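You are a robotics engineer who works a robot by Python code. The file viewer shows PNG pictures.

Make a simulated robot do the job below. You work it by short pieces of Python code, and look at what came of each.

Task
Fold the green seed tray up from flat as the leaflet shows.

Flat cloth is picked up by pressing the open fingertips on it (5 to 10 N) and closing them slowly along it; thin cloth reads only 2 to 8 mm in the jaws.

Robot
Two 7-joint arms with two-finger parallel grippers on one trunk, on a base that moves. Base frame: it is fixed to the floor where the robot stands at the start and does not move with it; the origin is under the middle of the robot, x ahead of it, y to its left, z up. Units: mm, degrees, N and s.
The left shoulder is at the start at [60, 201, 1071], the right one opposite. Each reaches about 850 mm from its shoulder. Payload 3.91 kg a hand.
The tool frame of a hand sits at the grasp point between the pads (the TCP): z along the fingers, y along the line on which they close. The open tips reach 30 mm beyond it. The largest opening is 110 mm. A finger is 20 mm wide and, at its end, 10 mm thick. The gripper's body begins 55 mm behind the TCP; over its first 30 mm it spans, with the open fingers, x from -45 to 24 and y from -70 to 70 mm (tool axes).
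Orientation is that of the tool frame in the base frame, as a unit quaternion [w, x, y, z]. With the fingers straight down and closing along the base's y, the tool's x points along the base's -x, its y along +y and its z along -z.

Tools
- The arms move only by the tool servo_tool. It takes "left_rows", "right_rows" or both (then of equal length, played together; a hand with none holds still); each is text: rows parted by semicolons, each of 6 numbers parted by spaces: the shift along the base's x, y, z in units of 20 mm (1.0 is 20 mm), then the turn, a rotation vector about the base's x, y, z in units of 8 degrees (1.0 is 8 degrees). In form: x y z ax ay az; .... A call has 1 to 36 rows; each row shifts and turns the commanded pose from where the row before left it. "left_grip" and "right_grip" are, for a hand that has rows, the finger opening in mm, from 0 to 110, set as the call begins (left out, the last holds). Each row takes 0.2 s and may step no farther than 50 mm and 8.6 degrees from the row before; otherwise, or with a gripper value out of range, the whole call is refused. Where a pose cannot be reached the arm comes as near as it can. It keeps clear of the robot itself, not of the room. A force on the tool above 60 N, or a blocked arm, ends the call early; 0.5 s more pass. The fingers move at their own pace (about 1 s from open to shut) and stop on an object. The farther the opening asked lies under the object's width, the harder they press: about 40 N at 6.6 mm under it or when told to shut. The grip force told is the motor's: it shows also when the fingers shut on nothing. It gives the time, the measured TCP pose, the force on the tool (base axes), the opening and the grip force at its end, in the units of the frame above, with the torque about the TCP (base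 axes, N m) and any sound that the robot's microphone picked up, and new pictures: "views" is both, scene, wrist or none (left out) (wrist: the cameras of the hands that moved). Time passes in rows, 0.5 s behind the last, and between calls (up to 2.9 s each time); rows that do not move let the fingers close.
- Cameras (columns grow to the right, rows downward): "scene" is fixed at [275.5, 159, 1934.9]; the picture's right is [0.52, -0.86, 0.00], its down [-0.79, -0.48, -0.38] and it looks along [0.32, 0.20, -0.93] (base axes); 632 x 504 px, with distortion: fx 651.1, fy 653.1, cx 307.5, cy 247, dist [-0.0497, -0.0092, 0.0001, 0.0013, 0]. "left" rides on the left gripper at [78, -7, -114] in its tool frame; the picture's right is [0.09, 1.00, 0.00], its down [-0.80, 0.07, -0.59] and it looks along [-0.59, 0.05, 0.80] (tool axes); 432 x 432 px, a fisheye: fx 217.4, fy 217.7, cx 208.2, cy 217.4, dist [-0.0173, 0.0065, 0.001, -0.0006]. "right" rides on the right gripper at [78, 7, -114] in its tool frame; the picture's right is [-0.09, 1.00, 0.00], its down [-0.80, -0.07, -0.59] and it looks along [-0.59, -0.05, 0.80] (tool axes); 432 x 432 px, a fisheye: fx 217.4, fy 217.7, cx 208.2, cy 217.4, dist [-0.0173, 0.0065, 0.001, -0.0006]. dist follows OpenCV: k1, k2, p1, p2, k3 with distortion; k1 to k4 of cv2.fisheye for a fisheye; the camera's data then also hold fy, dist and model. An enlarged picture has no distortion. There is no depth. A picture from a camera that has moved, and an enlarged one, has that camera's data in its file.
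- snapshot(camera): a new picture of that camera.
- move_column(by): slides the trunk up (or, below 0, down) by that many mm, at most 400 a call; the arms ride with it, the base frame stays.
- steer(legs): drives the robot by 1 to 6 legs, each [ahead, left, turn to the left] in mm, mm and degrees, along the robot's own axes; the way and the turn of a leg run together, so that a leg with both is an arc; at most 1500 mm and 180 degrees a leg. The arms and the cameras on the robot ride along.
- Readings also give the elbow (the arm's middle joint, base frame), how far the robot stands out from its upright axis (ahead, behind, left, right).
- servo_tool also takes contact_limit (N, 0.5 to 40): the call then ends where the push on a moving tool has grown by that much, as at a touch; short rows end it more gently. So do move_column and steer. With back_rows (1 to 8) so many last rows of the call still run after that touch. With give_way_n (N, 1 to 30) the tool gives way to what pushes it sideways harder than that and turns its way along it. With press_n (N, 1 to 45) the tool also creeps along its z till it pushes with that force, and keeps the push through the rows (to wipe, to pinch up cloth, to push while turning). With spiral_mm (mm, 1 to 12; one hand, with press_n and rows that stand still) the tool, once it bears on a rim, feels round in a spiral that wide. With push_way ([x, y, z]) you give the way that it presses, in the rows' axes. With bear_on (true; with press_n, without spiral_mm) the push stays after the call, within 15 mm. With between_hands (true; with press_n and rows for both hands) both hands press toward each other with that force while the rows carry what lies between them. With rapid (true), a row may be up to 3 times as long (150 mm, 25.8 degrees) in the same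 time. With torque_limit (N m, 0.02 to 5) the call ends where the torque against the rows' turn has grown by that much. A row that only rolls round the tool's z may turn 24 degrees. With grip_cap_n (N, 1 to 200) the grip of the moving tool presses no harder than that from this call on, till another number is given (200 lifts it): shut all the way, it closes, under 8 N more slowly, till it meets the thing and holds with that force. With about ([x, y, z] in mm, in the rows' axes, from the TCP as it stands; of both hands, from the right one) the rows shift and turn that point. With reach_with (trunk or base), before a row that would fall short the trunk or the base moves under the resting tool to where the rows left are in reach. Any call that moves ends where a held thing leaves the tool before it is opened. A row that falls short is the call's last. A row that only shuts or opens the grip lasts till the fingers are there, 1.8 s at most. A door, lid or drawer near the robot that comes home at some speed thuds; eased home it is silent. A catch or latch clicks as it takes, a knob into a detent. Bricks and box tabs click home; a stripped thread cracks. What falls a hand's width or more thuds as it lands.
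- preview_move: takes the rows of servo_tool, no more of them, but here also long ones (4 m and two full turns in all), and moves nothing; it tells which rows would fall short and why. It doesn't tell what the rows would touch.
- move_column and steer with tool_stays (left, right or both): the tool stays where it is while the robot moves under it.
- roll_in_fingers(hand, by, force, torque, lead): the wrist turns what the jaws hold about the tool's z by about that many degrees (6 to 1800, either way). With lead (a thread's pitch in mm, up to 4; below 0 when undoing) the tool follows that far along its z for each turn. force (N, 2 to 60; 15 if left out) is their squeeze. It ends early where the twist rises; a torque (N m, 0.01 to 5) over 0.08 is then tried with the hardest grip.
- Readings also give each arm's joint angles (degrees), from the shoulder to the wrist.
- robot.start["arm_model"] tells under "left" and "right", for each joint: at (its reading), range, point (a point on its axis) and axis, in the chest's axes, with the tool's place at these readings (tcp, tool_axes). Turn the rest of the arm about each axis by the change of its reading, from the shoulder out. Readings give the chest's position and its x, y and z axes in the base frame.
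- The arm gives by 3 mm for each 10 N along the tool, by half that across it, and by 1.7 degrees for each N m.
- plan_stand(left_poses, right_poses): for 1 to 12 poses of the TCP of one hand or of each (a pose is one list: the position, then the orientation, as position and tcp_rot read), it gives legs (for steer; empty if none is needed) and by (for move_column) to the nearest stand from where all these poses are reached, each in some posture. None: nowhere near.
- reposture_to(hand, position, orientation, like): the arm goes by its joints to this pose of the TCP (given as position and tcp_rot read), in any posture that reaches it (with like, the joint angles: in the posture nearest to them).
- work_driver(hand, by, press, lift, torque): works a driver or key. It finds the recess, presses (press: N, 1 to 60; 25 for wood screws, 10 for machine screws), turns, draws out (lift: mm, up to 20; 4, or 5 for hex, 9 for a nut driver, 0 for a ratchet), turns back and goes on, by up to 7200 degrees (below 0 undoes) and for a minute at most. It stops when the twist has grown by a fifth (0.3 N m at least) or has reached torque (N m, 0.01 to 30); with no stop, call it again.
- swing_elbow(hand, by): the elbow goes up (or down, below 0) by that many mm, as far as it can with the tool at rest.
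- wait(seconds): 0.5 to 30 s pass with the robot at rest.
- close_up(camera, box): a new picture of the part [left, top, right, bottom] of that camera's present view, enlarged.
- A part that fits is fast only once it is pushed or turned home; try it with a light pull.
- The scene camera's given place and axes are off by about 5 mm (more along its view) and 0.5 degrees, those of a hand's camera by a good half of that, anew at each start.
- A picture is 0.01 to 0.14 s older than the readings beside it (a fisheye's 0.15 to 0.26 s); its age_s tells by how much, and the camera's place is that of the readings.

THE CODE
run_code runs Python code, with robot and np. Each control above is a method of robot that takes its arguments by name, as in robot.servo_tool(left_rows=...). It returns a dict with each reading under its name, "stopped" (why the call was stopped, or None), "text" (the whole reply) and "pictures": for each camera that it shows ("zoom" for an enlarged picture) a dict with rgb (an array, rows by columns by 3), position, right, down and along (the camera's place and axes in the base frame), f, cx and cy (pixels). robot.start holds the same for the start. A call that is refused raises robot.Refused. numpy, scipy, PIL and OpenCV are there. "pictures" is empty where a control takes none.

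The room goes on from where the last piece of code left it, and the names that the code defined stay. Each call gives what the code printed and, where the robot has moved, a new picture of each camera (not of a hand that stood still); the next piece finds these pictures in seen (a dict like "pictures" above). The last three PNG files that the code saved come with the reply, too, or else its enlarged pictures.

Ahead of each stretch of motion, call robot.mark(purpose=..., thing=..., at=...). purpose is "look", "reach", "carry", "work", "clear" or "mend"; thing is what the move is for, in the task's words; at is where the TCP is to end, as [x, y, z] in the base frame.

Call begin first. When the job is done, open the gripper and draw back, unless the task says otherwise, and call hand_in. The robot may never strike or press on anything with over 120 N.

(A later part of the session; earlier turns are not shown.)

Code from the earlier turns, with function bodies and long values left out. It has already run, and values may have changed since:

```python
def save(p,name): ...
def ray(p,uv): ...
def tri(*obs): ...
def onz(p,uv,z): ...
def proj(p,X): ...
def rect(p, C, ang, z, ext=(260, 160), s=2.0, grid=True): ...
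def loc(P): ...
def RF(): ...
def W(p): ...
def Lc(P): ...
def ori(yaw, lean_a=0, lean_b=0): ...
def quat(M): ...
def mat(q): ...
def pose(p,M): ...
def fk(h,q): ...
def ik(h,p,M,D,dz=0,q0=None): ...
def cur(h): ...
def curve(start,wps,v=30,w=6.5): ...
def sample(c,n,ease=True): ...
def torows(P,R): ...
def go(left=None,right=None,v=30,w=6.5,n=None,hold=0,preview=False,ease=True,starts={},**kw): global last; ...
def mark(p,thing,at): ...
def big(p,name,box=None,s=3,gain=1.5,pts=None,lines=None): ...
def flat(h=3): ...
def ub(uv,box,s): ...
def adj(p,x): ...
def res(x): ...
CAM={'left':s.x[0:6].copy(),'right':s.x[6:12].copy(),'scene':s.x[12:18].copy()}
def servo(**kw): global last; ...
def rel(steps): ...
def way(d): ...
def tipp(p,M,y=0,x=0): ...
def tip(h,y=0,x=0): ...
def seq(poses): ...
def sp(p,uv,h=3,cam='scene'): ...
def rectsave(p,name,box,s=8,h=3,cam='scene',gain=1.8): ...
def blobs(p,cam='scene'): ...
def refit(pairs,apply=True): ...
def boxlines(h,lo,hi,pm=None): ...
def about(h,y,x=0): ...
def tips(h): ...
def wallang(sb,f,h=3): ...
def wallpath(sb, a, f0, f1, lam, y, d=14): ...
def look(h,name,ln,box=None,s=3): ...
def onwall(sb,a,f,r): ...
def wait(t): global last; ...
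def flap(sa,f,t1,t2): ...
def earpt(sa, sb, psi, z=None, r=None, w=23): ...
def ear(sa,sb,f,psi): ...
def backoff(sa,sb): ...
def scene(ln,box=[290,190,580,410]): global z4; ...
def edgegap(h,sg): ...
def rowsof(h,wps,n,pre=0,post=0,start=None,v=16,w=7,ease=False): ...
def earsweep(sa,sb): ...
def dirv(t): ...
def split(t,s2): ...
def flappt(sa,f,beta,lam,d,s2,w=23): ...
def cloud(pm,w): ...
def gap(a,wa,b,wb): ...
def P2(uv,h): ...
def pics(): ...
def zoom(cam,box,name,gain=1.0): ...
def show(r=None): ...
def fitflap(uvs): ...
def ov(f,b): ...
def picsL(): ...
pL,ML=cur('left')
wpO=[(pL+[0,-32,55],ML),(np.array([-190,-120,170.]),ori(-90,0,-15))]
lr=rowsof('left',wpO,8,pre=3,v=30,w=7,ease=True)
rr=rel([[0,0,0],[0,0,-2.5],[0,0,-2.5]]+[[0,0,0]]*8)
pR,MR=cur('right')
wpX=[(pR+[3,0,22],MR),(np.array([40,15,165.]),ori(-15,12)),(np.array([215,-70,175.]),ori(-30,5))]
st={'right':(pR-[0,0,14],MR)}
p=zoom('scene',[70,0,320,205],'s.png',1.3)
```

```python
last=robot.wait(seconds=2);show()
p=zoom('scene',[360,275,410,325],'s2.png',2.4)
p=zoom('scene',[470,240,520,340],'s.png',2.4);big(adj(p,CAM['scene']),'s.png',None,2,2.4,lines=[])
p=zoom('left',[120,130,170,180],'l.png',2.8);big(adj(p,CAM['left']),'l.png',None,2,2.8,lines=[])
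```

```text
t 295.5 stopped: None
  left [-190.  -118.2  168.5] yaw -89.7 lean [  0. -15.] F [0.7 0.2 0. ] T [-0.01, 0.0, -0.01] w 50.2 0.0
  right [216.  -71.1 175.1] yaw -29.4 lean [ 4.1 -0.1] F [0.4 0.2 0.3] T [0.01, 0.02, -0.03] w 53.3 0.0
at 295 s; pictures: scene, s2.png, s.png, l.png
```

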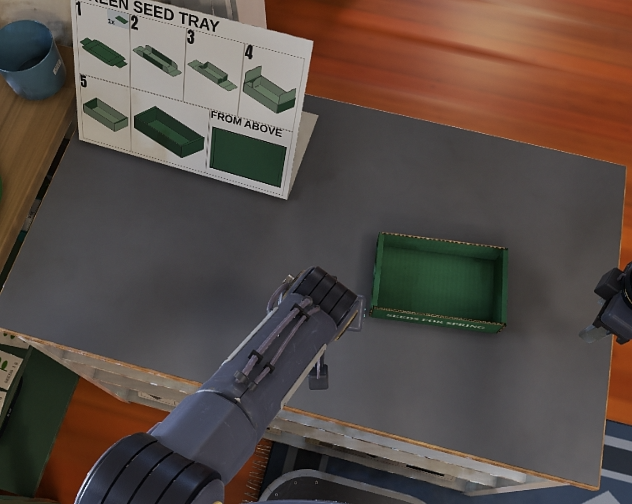

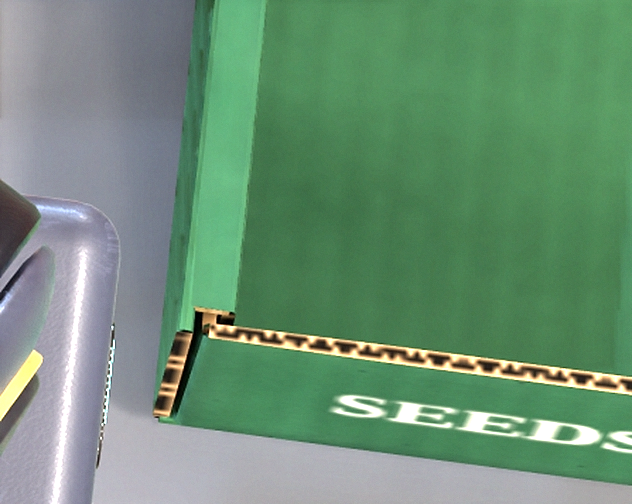

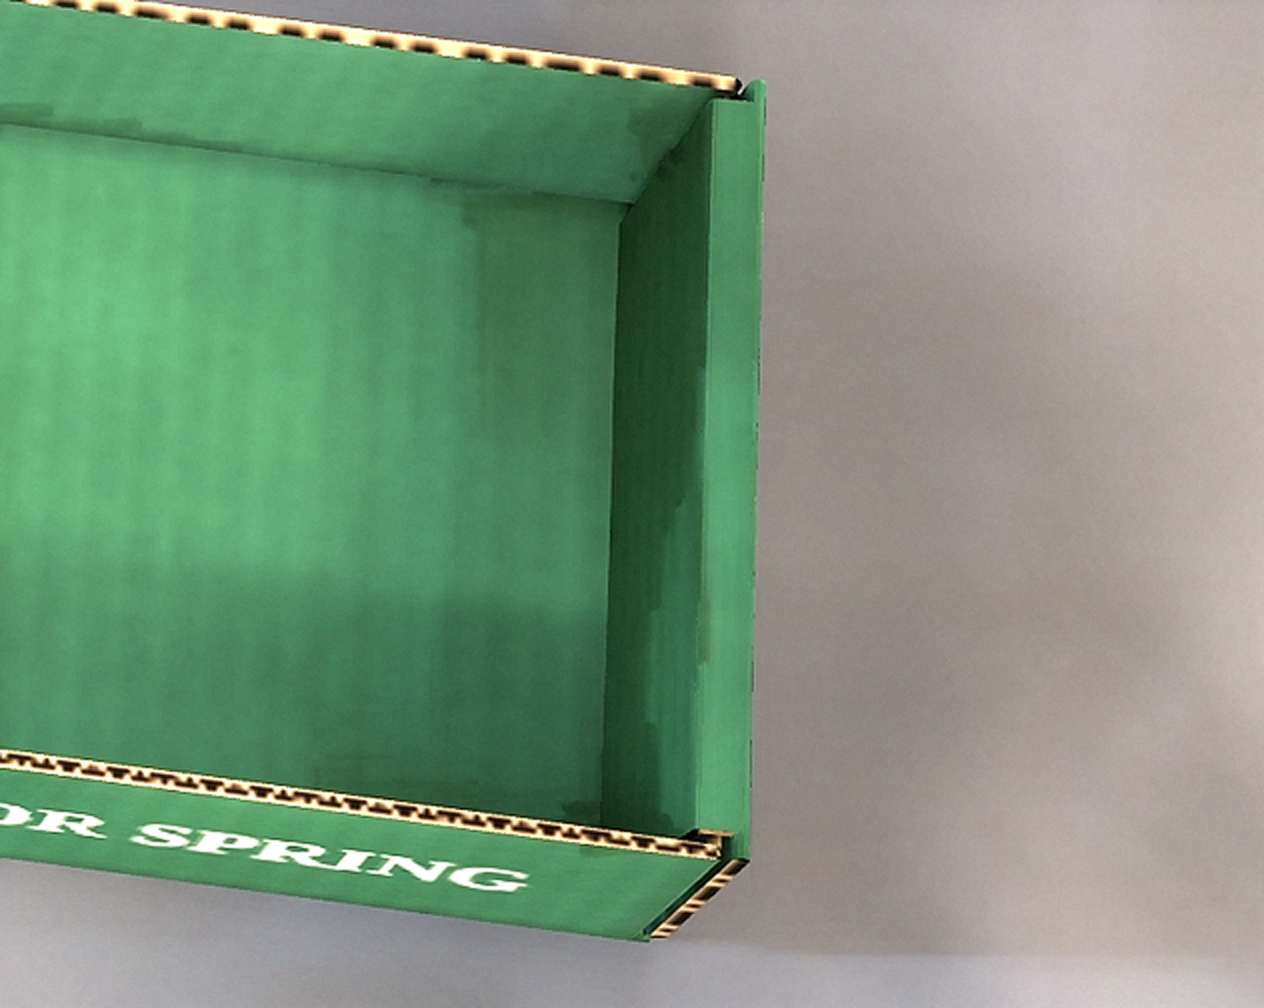

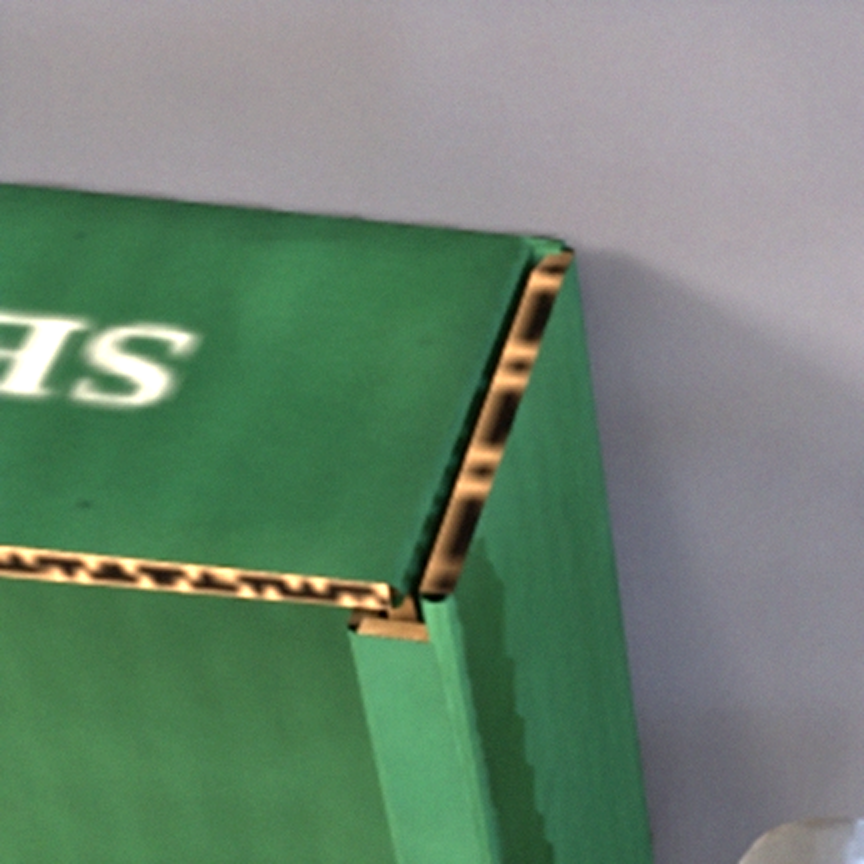

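Request:
hand_in()

```text
Handed in.
```

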